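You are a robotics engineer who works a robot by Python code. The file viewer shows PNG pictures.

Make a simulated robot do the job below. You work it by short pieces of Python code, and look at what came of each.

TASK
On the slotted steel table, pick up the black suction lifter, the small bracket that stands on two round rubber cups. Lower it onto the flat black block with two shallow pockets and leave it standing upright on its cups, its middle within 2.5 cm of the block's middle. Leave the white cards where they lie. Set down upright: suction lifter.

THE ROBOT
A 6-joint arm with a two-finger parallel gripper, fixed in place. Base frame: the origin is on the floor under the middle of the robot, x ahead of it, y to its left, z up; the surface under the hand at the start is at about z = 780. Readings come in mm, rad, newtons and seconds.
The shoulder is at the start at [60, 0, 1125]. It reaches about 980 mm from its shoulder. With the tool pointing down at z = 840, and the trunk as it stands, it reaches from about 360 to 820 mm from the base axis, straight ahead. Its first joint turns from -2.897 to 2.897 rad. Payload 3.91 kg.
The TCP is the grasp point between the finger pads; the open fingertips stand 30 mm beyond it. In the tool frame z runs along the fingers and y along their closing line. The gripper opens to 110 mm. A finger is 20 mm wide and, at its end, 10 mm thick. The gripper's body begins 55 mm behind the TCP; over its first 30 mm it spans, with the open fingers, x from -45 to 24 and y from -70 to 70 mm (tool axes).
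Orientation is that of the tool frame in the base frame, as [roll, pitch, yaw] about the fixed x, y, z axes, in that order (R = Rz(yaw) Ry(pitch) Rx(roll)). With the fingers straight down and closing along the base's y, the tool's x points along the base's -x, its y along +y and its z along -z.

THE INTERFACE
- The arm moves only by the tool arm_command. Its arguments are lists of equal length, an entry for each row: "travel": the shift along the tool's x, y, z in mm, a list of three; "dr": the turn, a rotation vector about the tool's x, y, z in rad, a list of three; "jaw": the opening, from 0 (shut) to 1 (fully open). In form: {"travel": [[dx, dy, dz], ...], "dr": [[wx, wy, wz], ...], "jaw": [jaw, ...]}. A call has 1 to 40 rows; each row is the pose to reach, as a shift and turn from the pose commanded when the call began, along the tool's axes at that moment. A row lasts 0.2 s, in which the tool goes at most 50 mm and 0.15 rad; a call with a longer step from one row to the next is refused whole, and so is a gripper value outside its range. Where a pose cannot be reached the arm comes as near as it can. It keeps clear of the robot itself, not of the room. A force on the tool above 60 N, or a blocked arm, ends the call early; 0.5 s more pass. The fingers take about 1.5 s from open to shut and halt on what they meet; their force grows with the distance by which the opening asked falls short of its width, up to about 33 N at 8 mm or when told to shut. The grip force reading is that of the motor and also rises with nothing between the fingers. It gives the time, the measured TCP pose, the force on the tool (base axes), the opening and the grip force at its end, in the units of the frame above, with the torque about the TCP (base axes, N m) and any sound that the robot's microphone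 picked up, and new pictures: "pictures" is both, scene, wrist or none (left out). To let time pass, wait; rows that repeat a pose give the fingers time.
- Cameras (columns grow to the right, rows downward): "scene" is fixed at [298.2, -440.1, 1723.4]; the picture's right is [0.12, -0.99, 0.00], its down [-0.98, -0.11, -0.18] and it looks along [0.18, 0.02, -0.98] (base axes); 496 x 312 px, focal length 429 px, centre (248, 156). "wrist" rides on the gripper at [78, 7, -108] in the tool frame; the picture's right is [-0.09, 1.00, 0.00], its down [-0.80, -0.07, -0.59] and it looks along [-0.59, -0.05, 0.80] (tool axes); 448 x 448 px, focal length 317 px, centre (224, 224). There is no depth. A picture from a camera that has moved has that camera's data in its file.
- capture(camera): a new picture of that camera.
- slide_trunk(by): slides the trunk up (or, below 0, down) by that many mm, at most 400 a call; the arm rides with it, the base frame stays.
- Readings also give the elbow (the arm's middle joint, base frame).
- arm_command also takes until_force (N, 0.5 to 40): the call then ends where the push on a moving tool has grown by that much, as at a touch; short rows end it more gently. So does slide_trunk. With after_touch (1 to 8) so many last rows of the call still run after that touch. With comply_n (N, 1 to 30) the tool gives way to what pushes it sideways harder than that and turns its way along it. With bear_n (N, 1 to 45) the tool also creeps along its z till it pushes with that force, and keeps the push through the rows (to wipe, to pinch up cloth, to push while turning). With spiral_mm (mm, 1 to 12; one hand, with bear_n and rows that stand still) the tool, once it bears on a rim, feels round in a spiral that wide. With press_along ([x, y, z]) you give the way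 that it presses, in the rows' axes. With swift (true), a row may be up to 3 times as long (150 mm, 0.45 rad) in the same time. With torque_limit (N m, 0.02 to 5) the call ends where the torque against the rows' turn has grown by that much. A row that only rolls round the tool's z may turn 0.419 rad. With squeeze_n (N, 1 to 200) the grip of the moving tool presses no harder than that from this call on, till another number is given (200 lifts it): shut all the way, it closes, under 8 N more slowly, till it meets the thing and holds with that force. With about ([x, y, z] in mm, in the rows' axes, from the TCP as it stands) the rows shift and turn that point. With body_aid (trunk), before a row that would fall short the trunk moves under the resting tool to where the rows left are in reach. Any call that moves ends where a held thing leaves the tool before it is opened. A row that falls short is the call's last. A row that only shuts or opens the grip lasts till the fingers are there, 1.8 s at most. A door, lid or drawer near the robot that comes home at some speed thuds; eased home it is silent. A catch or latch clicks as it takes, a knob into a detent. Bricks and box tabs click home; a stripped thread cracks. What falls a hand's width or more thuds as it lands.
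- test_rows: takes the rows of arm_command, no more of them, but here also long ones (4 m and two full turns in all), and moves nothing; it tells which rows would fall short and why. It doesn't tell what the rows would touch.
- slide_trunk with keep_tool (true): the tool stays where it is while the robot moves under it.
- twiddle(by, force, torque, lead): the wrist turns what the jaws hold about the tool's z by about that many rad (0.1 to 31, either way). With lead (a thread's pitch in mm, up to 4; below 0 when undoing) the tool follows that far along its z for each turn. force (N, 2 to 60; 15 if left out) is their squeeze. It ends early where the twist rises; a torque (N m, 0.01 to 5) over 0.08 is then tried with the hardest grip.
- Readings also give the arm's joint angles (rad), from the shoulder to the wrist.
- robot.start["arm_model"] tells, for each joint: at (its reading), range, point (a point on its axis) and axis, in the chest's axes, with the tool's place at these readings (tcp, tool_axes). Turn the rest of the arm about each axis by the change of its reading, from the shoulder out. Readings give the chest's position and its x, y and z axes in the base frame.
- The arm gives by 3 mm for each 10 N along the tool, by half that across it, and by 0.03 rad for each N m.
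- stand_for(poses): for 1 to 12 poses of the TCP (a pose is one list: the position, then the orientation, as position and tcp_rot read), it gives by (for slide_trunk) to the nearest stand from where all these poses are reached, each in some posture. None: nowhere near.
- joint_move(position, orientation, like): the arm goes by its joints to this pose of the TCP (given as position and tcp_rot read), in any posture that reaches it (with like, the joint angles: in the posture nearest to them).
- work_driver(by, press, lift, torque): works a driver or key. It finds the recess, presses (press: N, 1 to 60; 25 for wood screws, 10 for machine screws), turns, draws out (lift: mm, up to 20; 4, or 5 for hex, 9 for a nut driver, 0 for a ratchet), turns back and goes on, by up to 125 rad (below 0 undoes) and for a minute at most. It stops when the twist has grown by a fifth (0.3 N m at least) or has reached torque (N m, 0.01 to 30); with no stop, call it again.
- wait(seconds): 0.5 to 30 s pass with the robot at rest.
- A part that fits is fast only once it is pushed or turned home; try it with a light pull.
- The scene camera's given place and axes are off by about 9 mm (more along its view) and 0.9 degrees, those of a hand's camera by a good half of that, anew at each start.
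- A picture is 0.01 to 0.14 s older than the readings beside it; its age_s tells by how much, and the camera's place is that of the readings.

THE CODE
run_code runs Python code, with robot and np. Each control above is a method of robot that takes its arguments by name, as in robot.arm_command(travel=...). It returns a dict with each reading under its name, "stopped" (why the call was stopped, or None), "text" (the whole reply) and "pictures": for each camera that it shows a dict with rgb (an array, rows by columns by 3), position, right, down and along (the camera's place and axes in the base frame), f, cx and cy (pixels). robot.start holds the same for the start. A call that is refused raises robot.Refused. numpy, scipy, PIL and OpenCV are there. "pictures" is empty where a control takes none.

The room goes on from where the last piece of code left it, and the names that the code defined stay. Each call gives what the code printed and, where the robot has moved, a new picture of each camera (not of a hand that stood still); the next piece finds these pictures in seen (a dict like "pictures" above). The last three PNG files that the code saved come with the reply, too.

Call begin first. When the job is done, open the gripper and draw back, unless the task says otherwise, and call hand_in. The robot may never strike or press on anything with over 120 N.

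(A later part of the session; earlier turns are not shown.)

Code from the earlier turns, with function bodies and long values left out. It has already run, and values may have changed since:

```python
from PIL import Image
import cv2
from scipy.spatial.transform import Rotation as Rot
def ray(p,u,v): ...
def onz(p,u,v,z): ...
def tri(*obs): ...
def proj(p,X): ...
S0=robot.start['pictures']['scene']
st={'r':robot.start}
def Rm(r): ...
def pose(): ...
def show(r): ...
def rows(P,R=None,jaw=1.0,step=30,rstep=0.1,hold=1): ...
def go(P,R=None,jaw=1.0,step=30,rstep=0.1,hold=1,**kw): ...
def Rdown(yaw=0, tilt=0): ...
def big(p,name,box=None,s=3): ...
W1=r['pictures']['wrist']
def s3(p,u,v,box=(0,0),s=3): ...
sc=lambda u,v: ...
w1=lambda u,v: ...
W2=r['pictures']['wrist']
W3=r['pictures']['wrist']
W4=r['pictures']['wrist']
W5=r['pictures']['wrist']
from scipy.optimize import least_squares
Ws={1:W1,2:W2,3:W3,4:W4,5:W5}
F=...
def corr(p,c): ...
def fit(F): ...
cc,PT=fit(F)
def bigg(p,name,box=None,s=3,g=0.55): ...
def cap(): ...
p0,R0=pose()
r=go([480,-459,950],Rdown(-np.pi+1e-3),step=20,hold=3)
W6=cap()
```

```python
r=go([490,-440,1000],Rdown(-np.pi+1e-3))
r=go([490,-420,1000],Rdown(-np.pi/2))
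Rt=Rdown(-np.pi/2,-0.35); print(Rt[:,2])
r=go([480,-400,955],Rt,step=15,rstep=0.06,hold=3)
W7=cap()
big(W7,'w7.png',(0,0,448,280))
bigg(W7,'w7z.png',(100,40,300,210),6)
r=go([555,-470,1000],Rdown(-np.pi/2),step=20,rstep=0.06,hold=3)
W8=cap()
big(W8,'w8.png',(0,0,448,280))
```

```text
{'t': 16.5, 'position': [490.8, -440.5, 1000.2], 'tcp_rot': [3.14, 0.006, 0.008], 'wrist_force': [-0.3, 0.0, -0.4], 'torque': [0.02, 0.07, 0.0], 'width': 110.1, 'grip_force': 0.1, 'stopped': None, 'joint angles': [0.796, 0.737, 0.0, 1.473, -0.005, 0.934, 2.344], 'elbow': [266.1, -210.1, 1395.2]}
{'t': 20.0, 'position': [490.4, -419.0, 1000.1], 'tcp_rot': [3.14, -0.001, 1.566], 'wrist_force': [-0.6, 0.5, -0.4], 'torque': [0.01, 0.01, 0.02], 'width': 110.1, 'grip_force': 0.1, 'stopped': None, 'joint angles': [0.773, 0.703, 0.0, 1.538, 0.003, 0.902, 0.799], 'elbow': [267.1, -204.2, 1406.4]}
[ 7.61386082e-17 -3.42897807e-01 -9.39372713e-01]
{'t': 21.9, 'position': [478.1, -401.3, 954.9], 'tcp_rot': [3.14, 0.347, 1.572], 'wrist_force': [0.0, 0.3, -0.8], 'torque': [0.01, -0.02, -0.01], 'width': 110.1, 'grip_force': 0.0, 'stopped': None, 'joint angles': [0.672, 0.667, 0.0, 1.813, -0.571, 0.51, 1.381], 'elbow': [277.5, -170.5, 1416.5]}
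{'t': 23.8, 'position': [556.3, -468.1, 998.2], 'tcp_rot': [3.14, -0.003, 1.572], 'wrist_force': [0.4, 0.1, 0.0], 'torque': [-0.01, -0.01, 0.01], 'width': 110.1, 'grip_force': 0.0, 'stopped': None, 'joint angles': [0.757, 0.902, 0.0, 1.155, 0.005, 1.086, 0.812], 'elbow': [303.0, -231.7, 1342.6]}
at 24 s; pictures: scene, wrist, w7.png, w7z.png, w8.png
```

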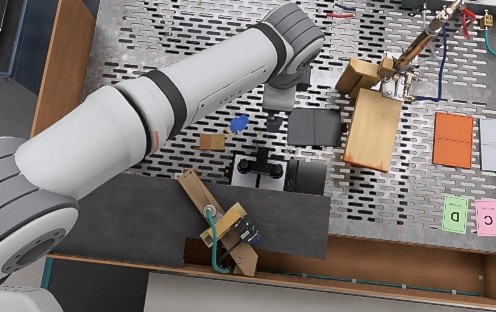

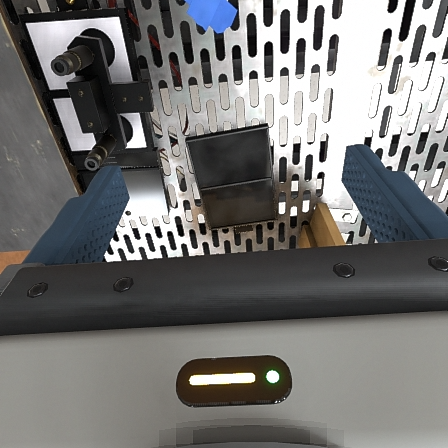

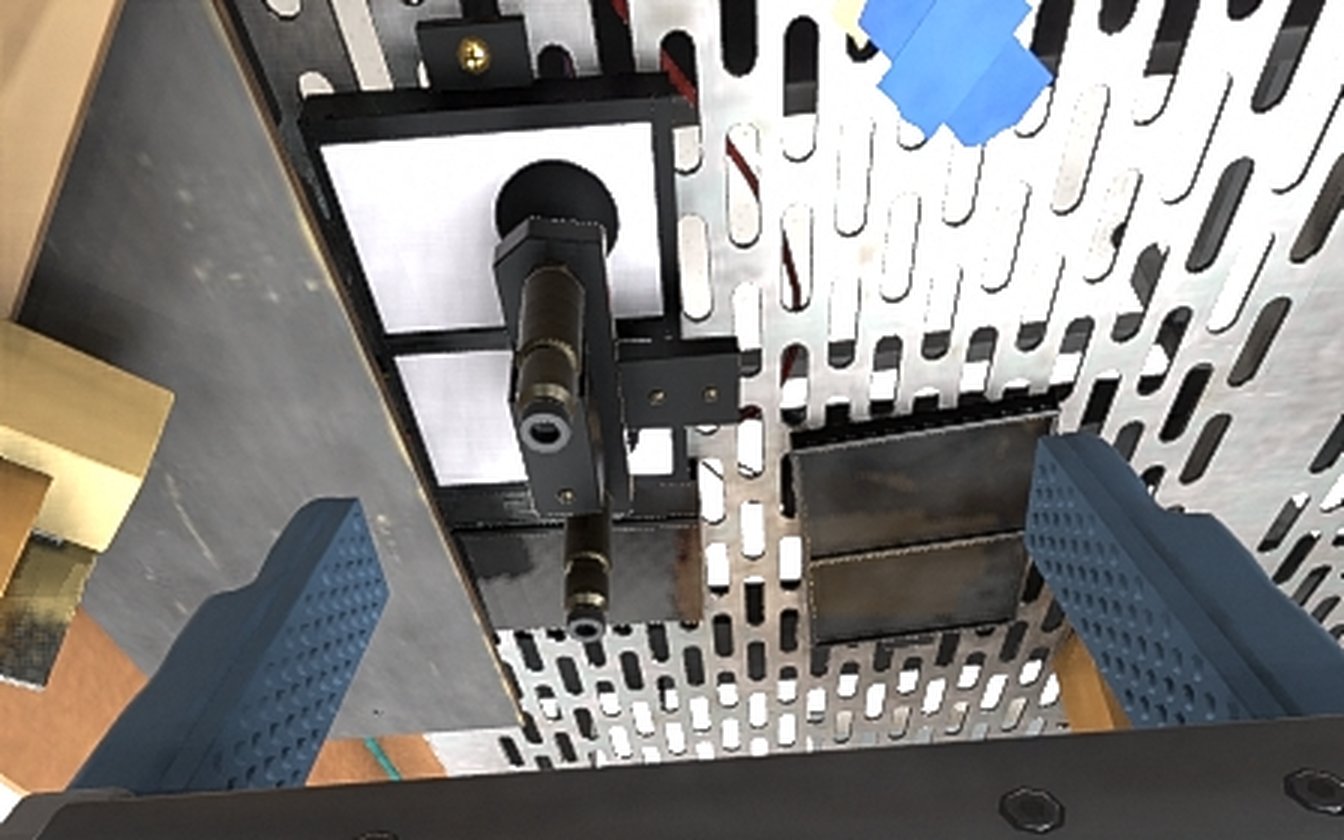

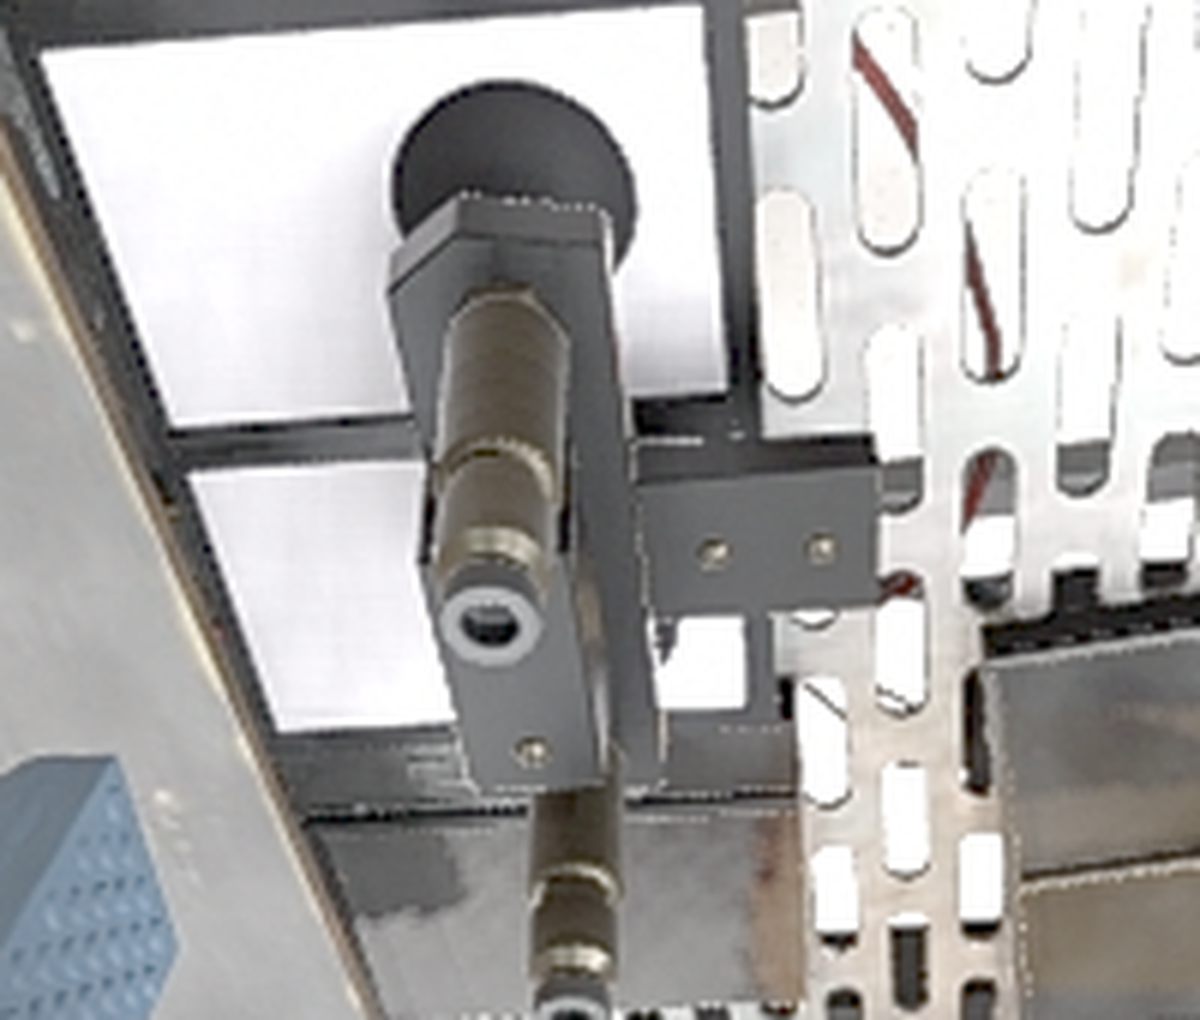

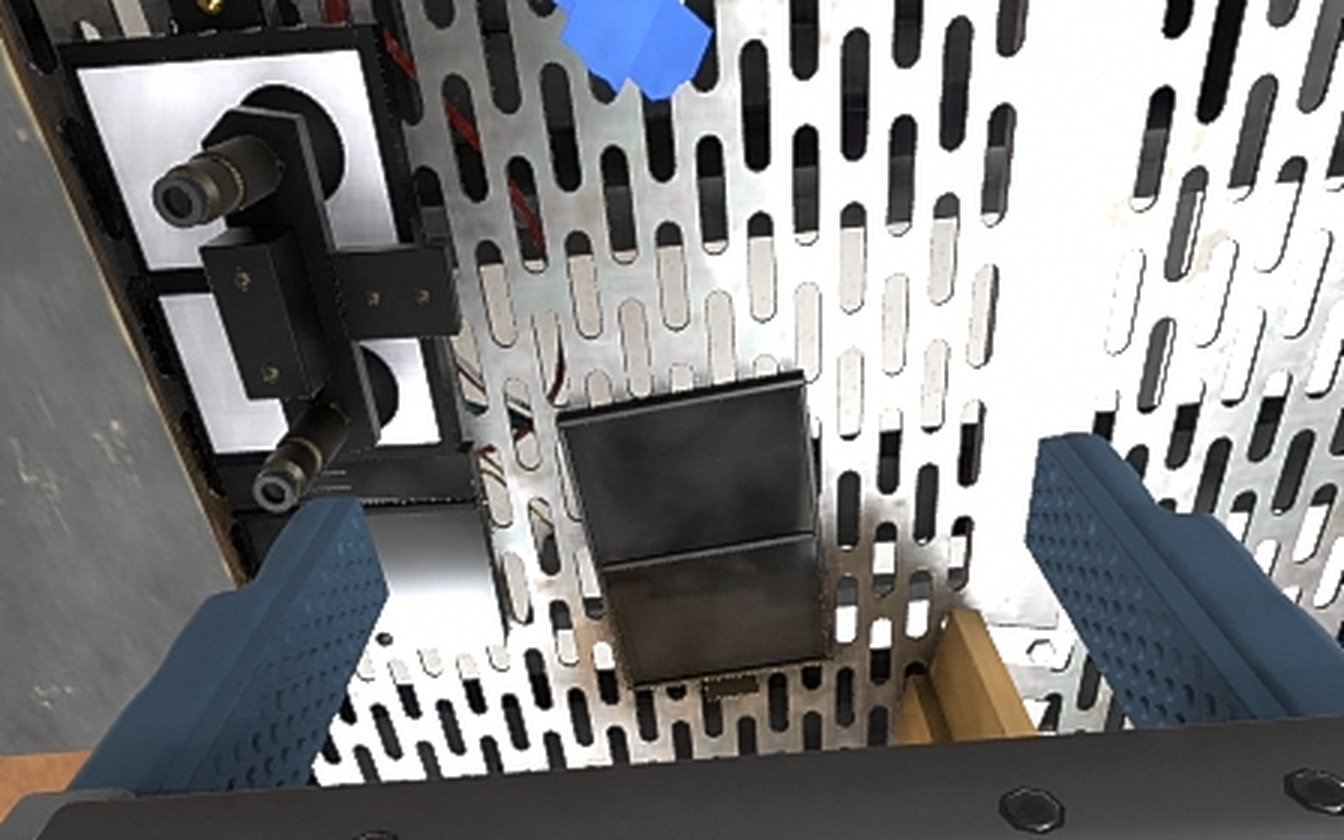

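```python
Ws.update({6:W6,7:W7,8:W8})
add={
'scrA':{6:(648,539),8:(243,280)},
'scrB':{6:(747,535),7:(567,496),8:(270,374)},
'tabIn':{6:(692,402),7:(657,397),8:(374,298)},
'tabOut':{6:(690,344),7:(711,394),8:(423,295)},
'postP':{6:(541,588),7:(546,432),8:(181,202)},
'postM':{6:(859,575),7:(585,628),8:(274,492)},
'brass':{6:(462,486),7:(474,56)},
'scr2':{6:(1163,461),8:(384,638)},
'bNL':{6:(895,175),7:(792,450),8:(559,425)},
'bFL':{7:(1060,408),8:(805,383)},
'bFR':{7:(1018,621),8:(828,657)},
'bNR':{7:(814,644),8:(631,688)},
'cardPF':{6:(480,365),7:(652,123),8:(357,50)},
'cardMF':{6:(896,345),7:(672,473),8:(441,442)},
'cardPN':{4:(428,48),7:(321,146),8:(76,69)},
'boardc':{7:(524,726)},
'yel':{7:(174,396)},
'divN':{1:(476,493),2:(413,226),3:(418,499),4:(815,512),6:(1147,118),7:(808,564),8:(601,568)},
'divF':{1:(521,632),2:(471,416),3:(480,668),4:(1017,477),8:(815,535)},
'blkPF':{6:(614,505),8:(257,247),3:(785,335),5:(622,345)},
'blkMF':{6:(779,498),8:(305,397),3:(641,345),5:(749,341)},
'blkPN':{6:(621,568),8:(201,248),3:(784,276),5:(624,401)},
'blkMN':{6:(778,562),8:(250,398),3:(638,281),5:(747,396)},
'platePF':{6:(523,446),8:(299,120),7:(603,241)},
'plateMF':{6:(869,430),8:(374,449)},
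}
for k,v in add.items(): F.setdefault(k,{}).update(v)
cc,PT=fit(F)
C={i:corr(Ws[i],cc) for i in Ws}
print('block mid',np.mean([PT[k] for k in('bNL','bFL','bFR','bNR')],0),(PT['divN']+PT['divF'])/2)
for z in (897,):
    print('slab far top',onz(C[2],*s3(None,247,588)[1:],z),onz(S0,360,88,z),onz(S0,343,160,z))
print(tri(s3(C[2],247,588),s3(S0,1082,267)))
print('post corner',tri(s3(C[2],413,535),s3(C[8],976,611),s3(C[1],466,708)))
```

```text
c [-6.5000e-03 -4.4000e-03  8.5000e-03 -3.6830e+00  4.6769e+00 -2.2422e+00] rms 0.8429168850689132
scrA [ 444.9 -446.4  844.8] [ 445.3 -447.5  861. ]
scrB [ 445.1 -471.4  848.4] [ 444.1 -471.2  861. ]
tabIn [ 470.3 -459.3  825. ] [ 469.5 -460.3  838.7]
tabOut [ 484.8 -459.9  825.4] [ 483.6 -460.8  838.9]
postP [ 449.6 -424.1  875. ] [ 449.2 -425.4  886.7]
postM [ 447.3 -494.4  875. ] [ 445.8 -493.9  886.5]
brass [ 436.5 -388.4  790.4] [ 437.5 -389.7  805.2]
scr2 [ 428.8 -596.7  791.4] [ 427.9 -592.   809.8]
bNL [ 511.1 -512.2  792.6] [ 508.7 -511.9  807. ]
bFL [ 594.3 -502.2  796.2] [ 591.9 -506.4  807.1]
bFR [ 604.4 -617.   796.1] [ 599.9 -619.2  807.6]
bNR [ 523.  -624.4  796.8] [ 519.4 -625.9  806.4]
armscr [ 414.6 -315.2  852.3] [ 418.  -322.   868.6]
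boardc [ 403.6 -604.8  836.9] [ 402.4 -604.6  848.5]
cardPF [ 476.3 -403.   798.3] [ 474.9 -404.4  812.6]
cardMF [ 470.7 -516.2  797.7] [ 469.5 -514.5  812. ]
woodtop [ 466.7 -609.9  897.2] [ 469.1 -613.2  903.1]
woodbot [ 466.  -607.8  883.1] [ 468.7 -612.6  887.3]
yel [ 369.3 -420.1  860.5] [ 370.1 -419.4  872.4]
cardPN [ 404.3 -397.4  811.9] [ 399.2 -401.1  812.8]
divN [ 518.3 -569.6  796. ] [ 515.5 -569.7  808.8]
divF [ 600.2 -562.4  789.6] [ 595.1 -563.7  806.8]
blkPF [ 452.3 -440.7  843.6] [ 453.3 -440.5  859.4]
blkMF [ 451.3 -481.2  844.3] [ 451.6 -479.3  860.4]
blkPN [ 435.9 -440.   844.5] [ 437.5 -439.7  860.4]
blkMN [ 434.1 -480.2  844.1] [ 435.2 -478.2  859.8]
platePF [ 463.9 -417.9  825.1] [ 461.7 -417.2  835.8]
plateMF [ 449.6 -513.8  802.1] [ 457.5 -504.1  838.2]
block mid [ 554.95621528 -565.85498106  807.03680064] [ 555.33916034 -566.71570895  807.80163641]
slab far top [ 621.02766406 -642.07234499  897.        ] [ 614.64665999 -631.20708201  897.        ] [ 463.35804391 -608.16966051  897.        ]
(array([ 602.3, -624.3,  928.4]), [1.0, 1.0])
post corner (array([ 659. , -611.3,  790.5]), [1.4, 3.6, 2.8])
at 24 s; pictures: none, as the robot has not moved
```

```python
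print('orange base',tri(s3(C[4],186,180),s3(C[5],590,687),s3(C[7],52,478)))
print('orange top',tri(s3(C[4],25,265),s3(C[1],866,92)))
print('orange top2',tri(s3(C[4],25,265),s3(C[1],866,92),sc(407,672)))
print('ring',tri(s3(C[1],1060,20),s3(C[5],460,765)))
for uv in [(428,48),(540,658),(470,300)]: pass
print('board edge',onz(C[7],*s3(None,387,375)[1:],848.5),onz(C[6],*s3(None,700,648)[1:],848.5))
yawL=-0.05
RG=Rdown(-np.pi/2+yawL)
print(robot.test_rows(**rows([444.4,-459.4,872],RG))['text'])
print(robot.test_rows(**rows([553,-566,865],Rdown(-np.pi/2+0.08)))['text'])
r=go([455,-459.4,985],RG,jaw=0.42,step=20,hold=3)
W9=cap()
big(W9,'w9.png',(0,0,448,280))
big(robot.capture(camera='scene')['pictures']['scene'],'s.png',(150,50,400,280),5)
```

```text
orange base (array([ 351.7, -417.2,  896. ]), [0.6, 0.4, 0.9])
orange top (array([ 352.1, -418.1,  971.7]), [0.3, 0.3])
orange top2 (array([ 352.7, -417.1,  972.5]), [0.6, 1.6, 2.1])
ring (array([ 345.8, -369.8,  926.6]), [6.5, 6.5])
board edge [ 406.66847926 -437.53610943  848.5       ] [ 403.4330895  -457.23532506  848.5       ]
every row is in reach
every row is in reach
{'t': 25.7, 'position': [454.3, -458.8, 987.3], 'tcp_rot': [3.139, 0.001, 1.524], 'wrist_force': [0.2, -0.4, -0.7], 'torque': [0.0, 0.01, 0.0], 'width': 46.4, 'grip_force': 0.0, 'stopped': None, 'joint angles': [0.86, 0.73, 0.0, 1.527, 0.002, 0.883, 0.756], 'elbow': [250.2, -224.2, 1396.3]}
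at 26 s; pictures: scene, wrist, w9.png, s.png
```

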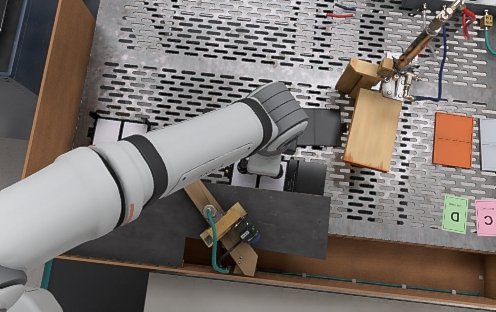

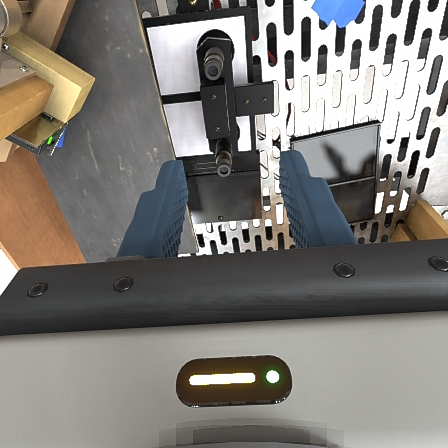

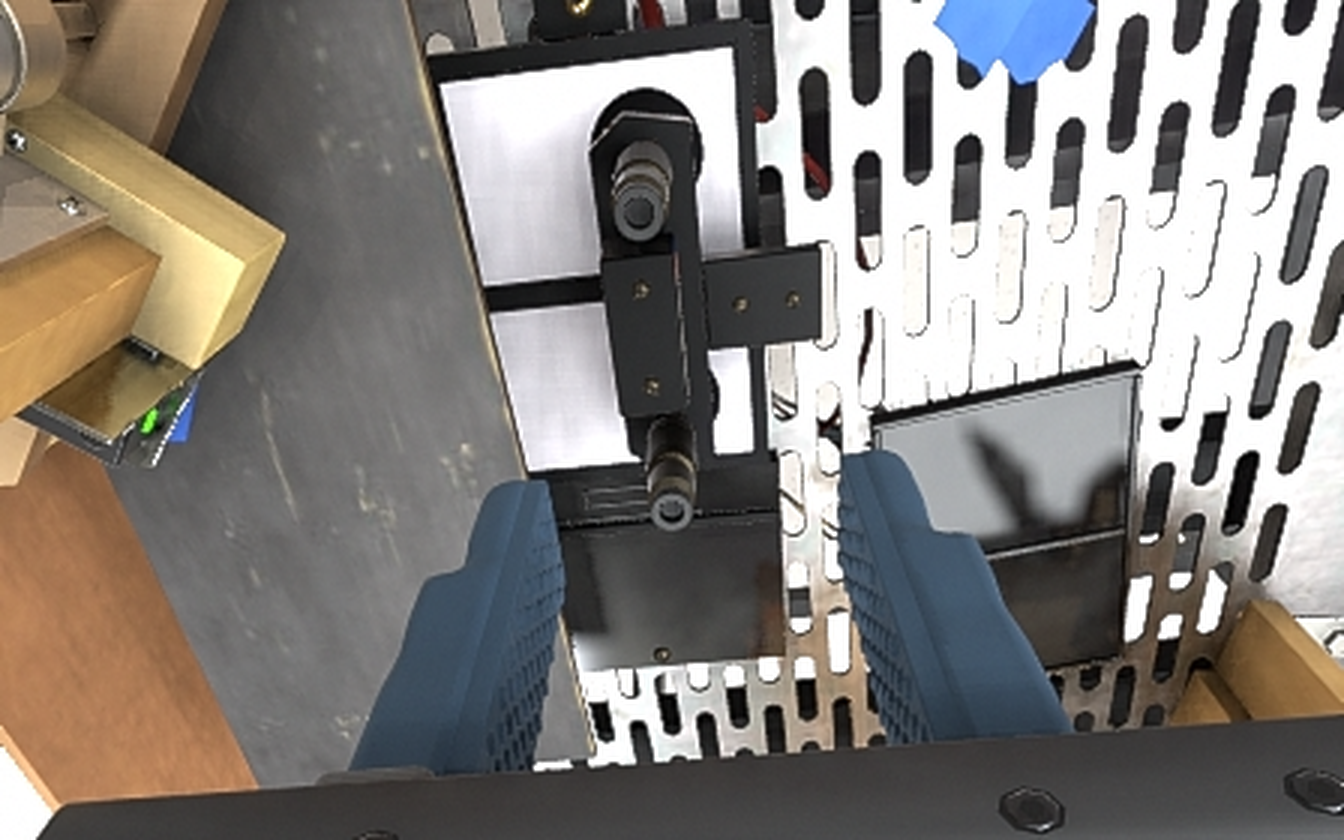

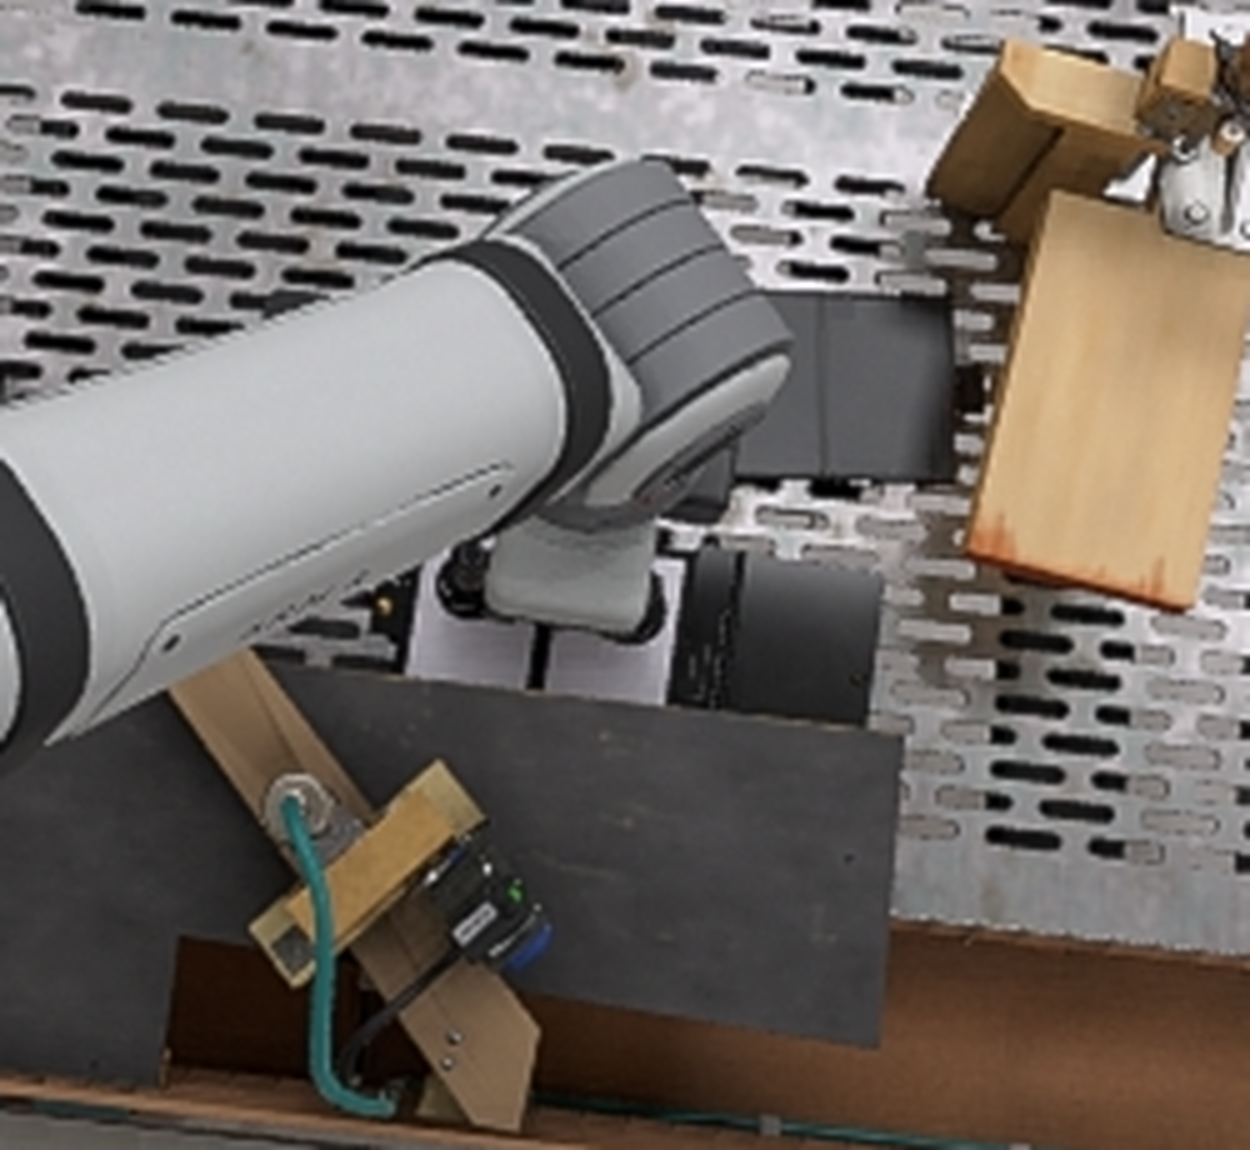

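```python
r=go([445,-459.4,950],RG,jaw=0.33,step=12,hold=2)
r=go([444.4,-459.4,903],RG,jaw=0.33,step=5,hold=3,until_force=4)
W10=cap()
def overlay(p,name,pts,box=(100,40,350,280),s=5,g=0.6):
    im=(255*(p['rgb']/255.)**g).astype(np.uint8)[box[1]:box[3],box[0]:box[2]]
    im=cv2.resize(im,None,fx=s,fy=s,interpolation=cv2.INTER_CUBIC)
    q=corr(p,cc)
    for X in pts:
        u,v=proj(q,X); cv2.circle(im,(int((u-box[0]+.5)*s),int((v-box[1]+.5)*s)),4,(255,0,0),-1)
    Image.fromarray(im).save(name)
p0,R0=pose();w=r['width']/2
tips=[p0+R0@np.array([a,b*w,30]) for a in(-10,10) for b in (-1,1)]
overlay(W10,'w10.png',[PT[k] for k in ('scrA','scrB','postP','postM','tabIn','tabOut','blkPF','blkMF','blkPN','blkMN')]+tips)
```

```text
{'t': 27.0, 'position': [444.8, -461.6, 949.3], 'tcp_rot': [-3.141, 0.0, 1.515], 'wrist_force': [-1.0, 0.4, 0.0], 'torque': [0.02, -0.01, 0.01], 'width': 36.3, 'grip_force': 0.2, 'stopped': None, 'joint angles': [0.876, 0.777, 0.0, 1.559, 0.002, 0.806, 0.749], 'elbow': [257.5, -235.6, 1382.4]}
{'t': 29.8, 'position': [444.5, -458.7, 903.8], 'tcp_rot': [-3.141, 0.0, 1.515], 'wrist_force': [-0.1, 0.3, -0.7], 'torque': [-0.01, -0.01, 0.01], 'width': 36.3, 'grip_force': 0.1, 'stopped': None, 'joint angles': [0.873, 0.848, 0.0, 1.571, 0.002, 0.723, 0.752], 'elbow': [269.4, -250.3, 1360.5]}
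at 30 s; pictures: scene, wrist, w10.png
```

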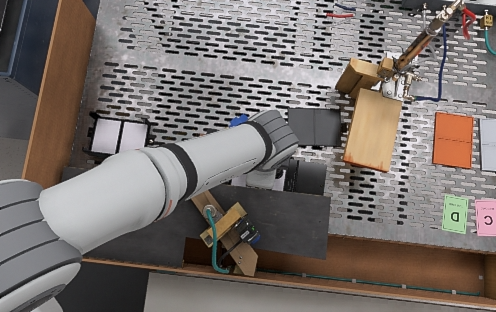

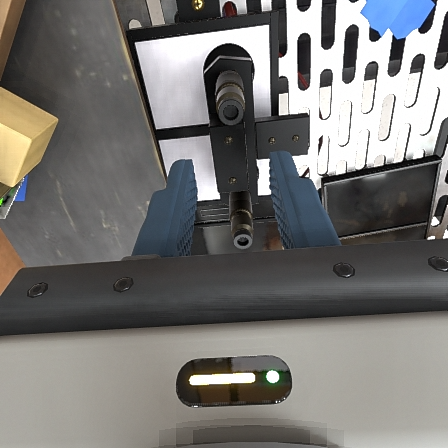

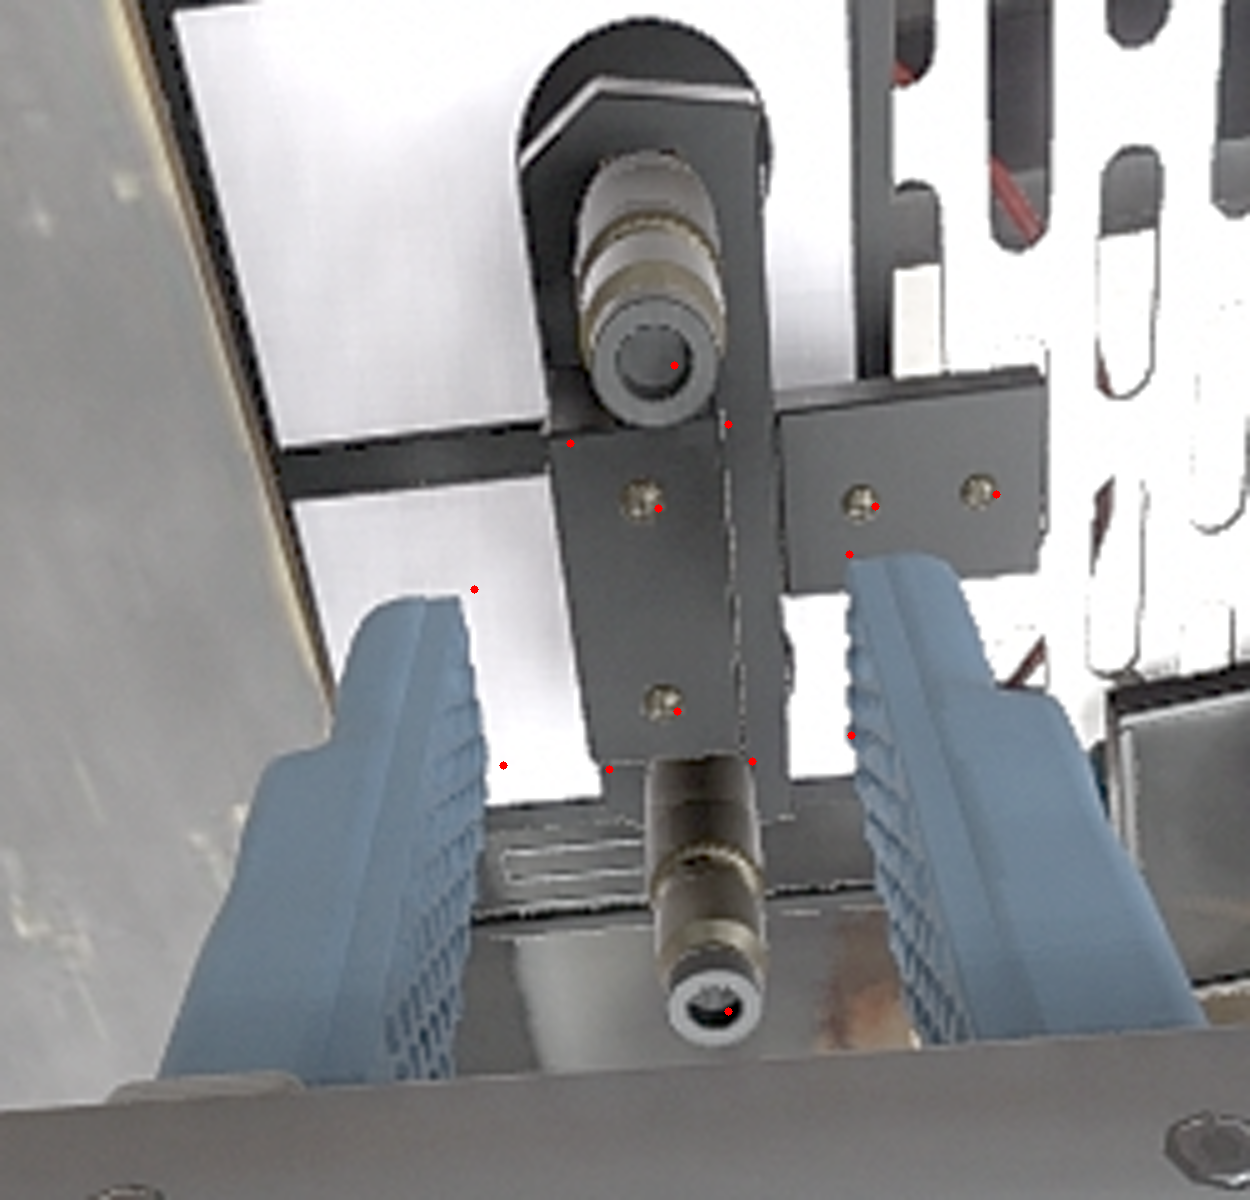

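```python
r=go([443.8,-459.2,874],RG,jaw=0.33,step=3,hold=3,until_force=2.5)
W11=cap()
p0,R0=pose();w=r['width']/2
tips=[p0+R0@np.array([a,b*w,30]) for a in(-10,10) for b in (-1,1)]
overlay(W11,'w11.png',[PT[k] for k in ('scrA','scrB','postP','postM','tabIn','tabOut','blkPF','blkMF','blkPN','blkMN')]+tips)
```

```text
{'t': 32.6, 'position': [444.3, -459.7, 874.6], 'tcp_rot': [-3.136, 0.001, 1.528], 'wrist_force': [-0.7, -0.1, 0.2], 'torque': [0.0, 0.0, 0.01], 'width': 36.3, 'grip_force': 0.0, 'stopped': None, 'joint angles': [0.873, 0.902, 0.0, 1.559, -0.005, 0.682, 0.744], 'elbow': [275.9, -259.4, 1342.9]}
at 33 s; pictures: scene, wrist, w11.png
```

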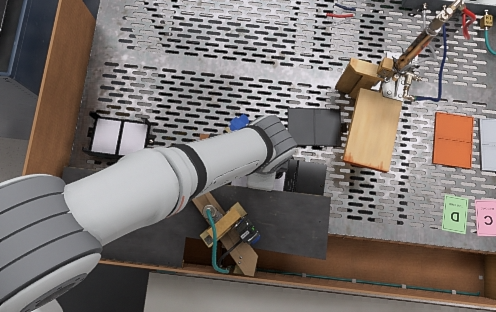

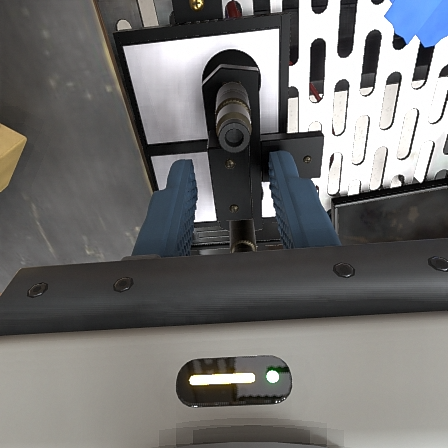

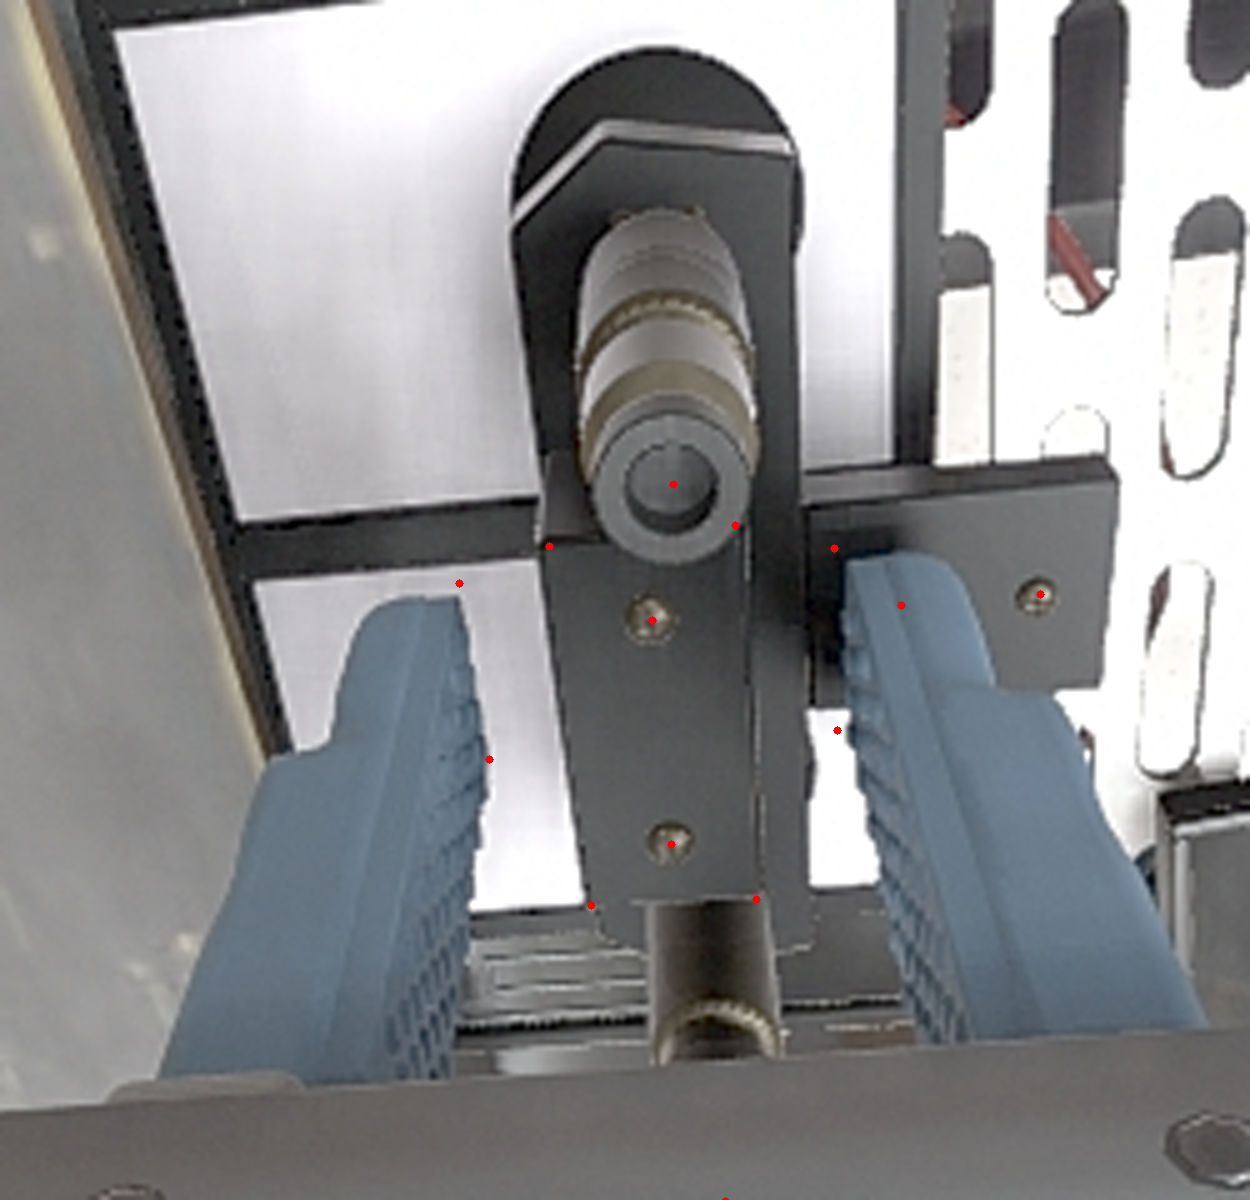

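```python
r0=robot.wait(seconds=0.6); show(r0)
z3=[[0,0,0]]
r=robot.arm_command(travel=z3*8,dr=z3*8,jaw=[0.28,0.24,0.2,0.16,0.1,0,0,0],squeeze_n=25); st['r']=r; show(r); print(r['text'])
W12=cap()
overlay(W12,'w12.png',[PT[k] for k in ('scrA','scrB','postP','postM','tabIn','tabOut')])
```

```text
{'t': 33.2, 'position': [444.3, -459.7, 874.7], 'tcp_rot': [-3.136, 0.001, 1.528], 'wrist_force': [-0.5, -0.1, -0.9], 'torque': [-0.02, -0.04, -0.03], 'width': 36.3, 'grip_force': 0.2, 'stopped': None, 'joint angles': [0.873, 0.902, 0.0, 1.559, -0.005, 0.682, 0.744], 'elbow': [275.9, -259.4, 1342.9]}
{'t': 35.6, 'position': [444.7, -459.8, 874.1], 'tcp_rot': [-3.136, 0.001, 1.528], 'wrist_force': [0.2, 0.3, 0.7], 'torque': [0.02, -0.01, 0.02], 'width': 17.8, 'grip_force': 22.5, 'stopped': None, 'joint angles': [0.873, 0.904, 0.0, 1.557, -0.007, 0.684, 0.745], 'elbow': [275.9, -259.4, 1342.9]}
t: 35.6
position: [444.7, -459.8, 874.1]
tcp_rot: [-3.136, 0.001, 1.528]
wrist_force: [0.2, 0.3, 0.7]
mean force: [-0.2, -0.03, 0.13]
torque: [0.02, -0.01, 0.02]
width: 17.8
grip_force: 22.5
joint angles: [0.873, 0.904, 0.0, 1.557, -0.007, 0.684, 0.745]
elbow: [275.9, -259.4, 1342.9]
joints allow a turn about the tool's z of: [2.269, -3.665]
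trunk travel left (down, up): [-550.0, 60.0]
chest position: [0.3, -0.0, 1125.5]
chest axes: [[1.0, 0.0, -0.0001], [0.0, 1.0, 0.0], [0.0001, 0.0, 1.0]]
at 36 s; pictures: scene, wrist, w12.png
```

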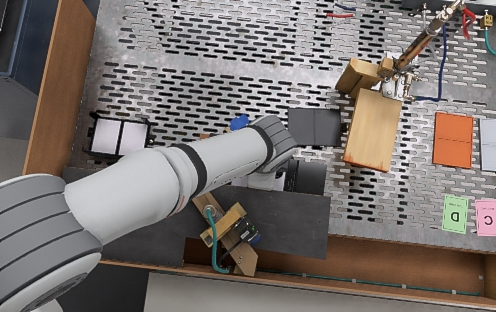

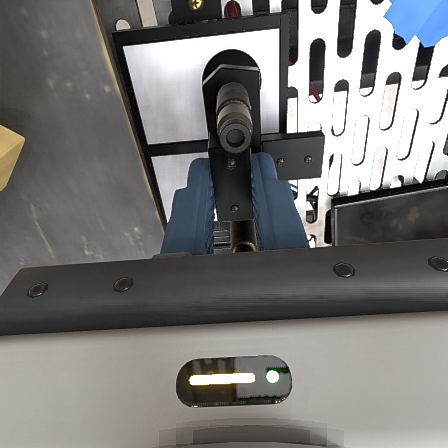

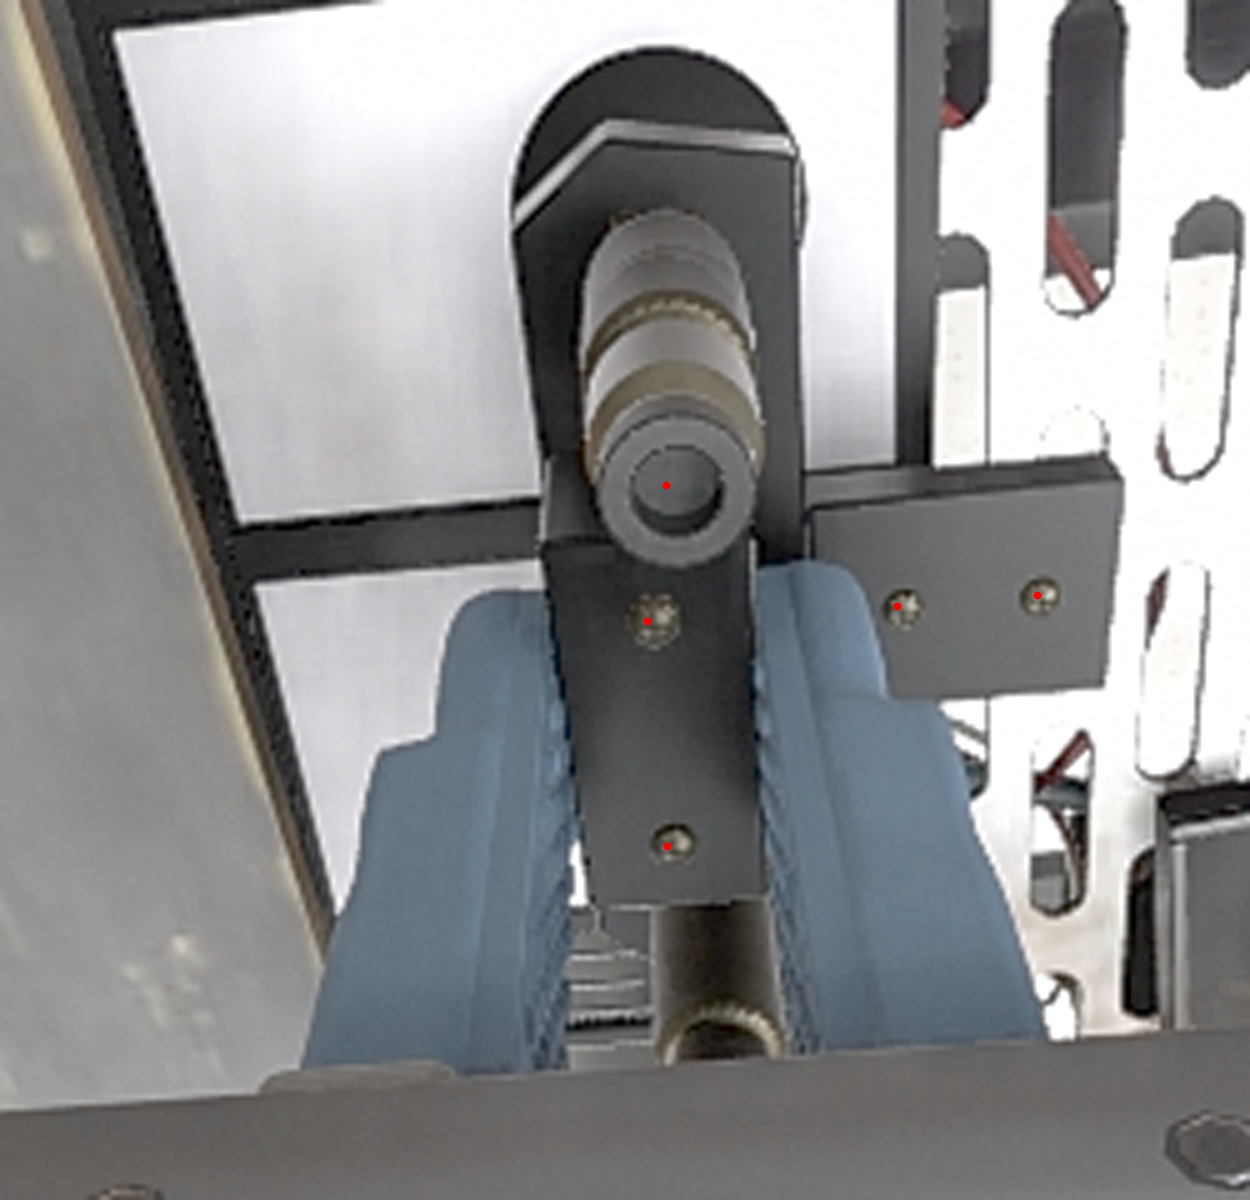

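```python
PG,RGm=pose()
r=go(PG+[0,0,12],None,jaw=0,step=1.5,hold=3)
Wa=cap(); big(Wa,'wa.png',(80,0,380,260),4)
print(r['text'])
```

```text
{'t': 38.1, 'position': [443.2, -459.9, 886.2], 'tcp_rot': [-3.136, 0.001, 1.528], 'wrist_force': [0.1, 0.2, -0.2], 'torque': [-0.02, 0.01, 0.01], 'width': 17.8, 'grip_force': 21.9, 'stopped': None, 'joint angles': [0.874, 0.88, 0.0, 1.564, -0.007, 0.7, 0.744], 'elbow': [273.5, -255.3, 1347.6]}
t: 38.1
position: [443.2, -459.9, 886.2]
tcp_rot: [-3.136, 0.001, 1.528]
wrist_force: [0.1, 0.2, -0.2]
mean force: [-0.25, 0.39, -0.77]
torque: [-0.02, 0.01, 0.01]
width: 17.8
grip_force: 21.9
joint angles: [0.874, 0.88, 0.0, 1.564, -0.007, 0.7, 0.744]
elbow: [273.5, -255.3, 1347.6]
joints allow a turn about the tool's z of: [2.269, -3.665]
trunk travel left (down, up): [-550.0, 60.0]
chest position: [0.4, -0.1, 1125.5]
chest axes: [[1.0, 0.0, -0.0002], [0.0, 1.0, 0.0001], [0.0002, -0.0001, 1.0]]
at 38 s; pictures: scene, wrist, wa.png
```

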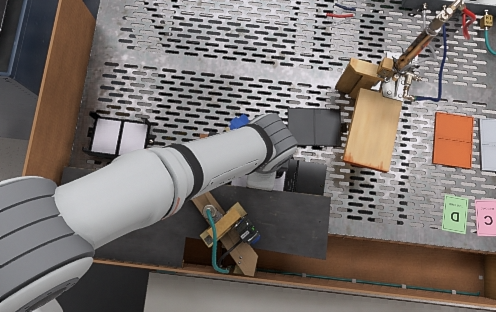

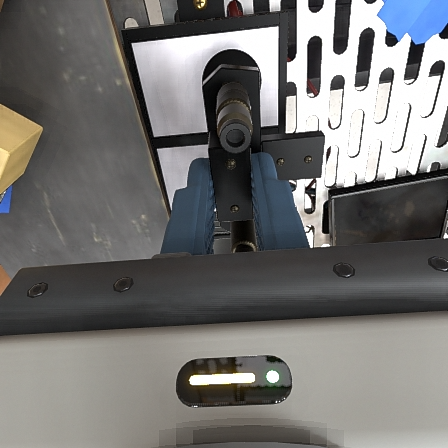

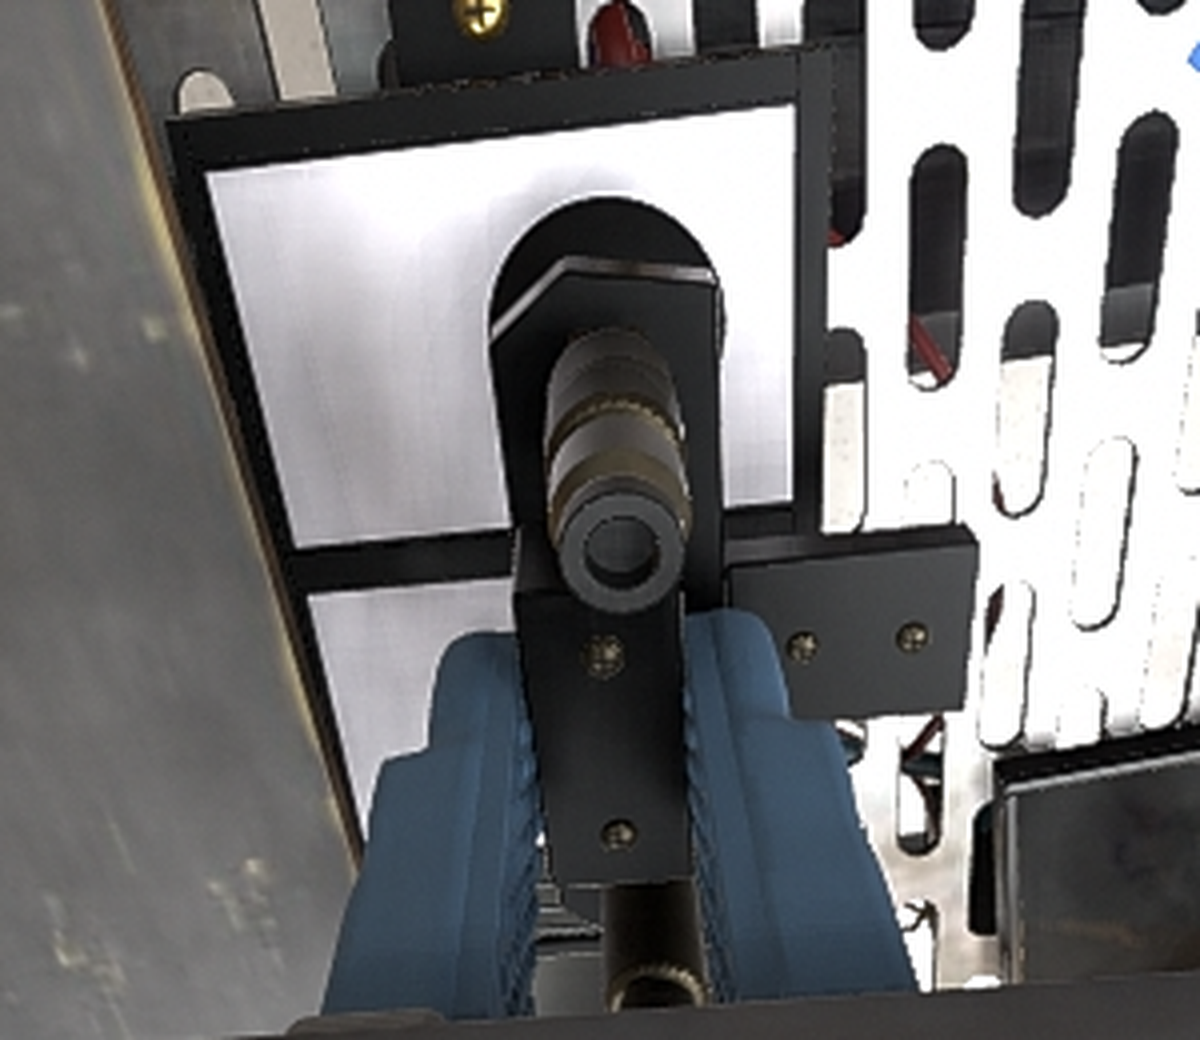

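```python
r=go([447,-460,925],RG,jaw=0,step=6,hold=2)
RP=Rdown(-np.pi/2+0.083)
r=go([540,-470,925],RP,jaw=0,step=12,rstep=0.03,hold=2)
r=go([546,-530,915],RP,jaw=0,step=8,hold=3)
Wb=cap()
overlay(Wb,'wb.png',[PT[k] for k in ('bNL','bFL','bFR','bNR','divN','divF','cardPF','cardMF')],box=(0,0,448,280),s=3)
big(robot.capture(camera='scene')['pictures']['scene'],'s.png',(150,30,420,230),5)
```

```text
{'t': 40.0, 'position': [447.8, -460.0, 923.6], 'tcp_rot': [3.138, -0.001, 1.522], 'wrist_force': [-0.3, 0.6, -1.0], 'torque': [0.02, 0.0, 0.02], 'width': 17.8, 'grip_force': 22.0, 'stopped': None, 'joint angles': [0.873, 0.817, 0.0, 1.564, 0.003, 0.759, 0.747], 'elbow': [262.7, -244.6, 1370.2]}
{'t': 42.2, 'position': [541.0, -469.2, 926.0], 'tcp_rot': [-3.141, 0.004, 1.653], 'wrist_force': [-0.2, -0.2, -0.1], 'torque': [-0.02, 0.02, 0.03], 'width': 17.8, 'grip_force': 22.7, 'stopped': None, 'joint angles': [0.773, 0.967, 0.0, 1.241, -0.003, 0.93, 0.719], 'elbow': [310.2, -245.1, 1317.2]}
{'t': 44.5, 'position': [545.0, -529.6, 914.9], 'tcp_rot': [-3.139, 0.004, 1.653], 'wrist_force': [-0.4, -0.1, -0.8], 'torque': [-0.01, 0.05, -0.01], 'width': 17.8, 'grip_force': 22.1, 'stopped': None, 'joint angles': [0.829, 1.114, 0.0, 0.963, -0.003, 1.061, 0.663], 'elbow': [312.2, -278.3, 1265.1]}
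at 45 s; pictures: scene, wrist, wb.png, s.png
```

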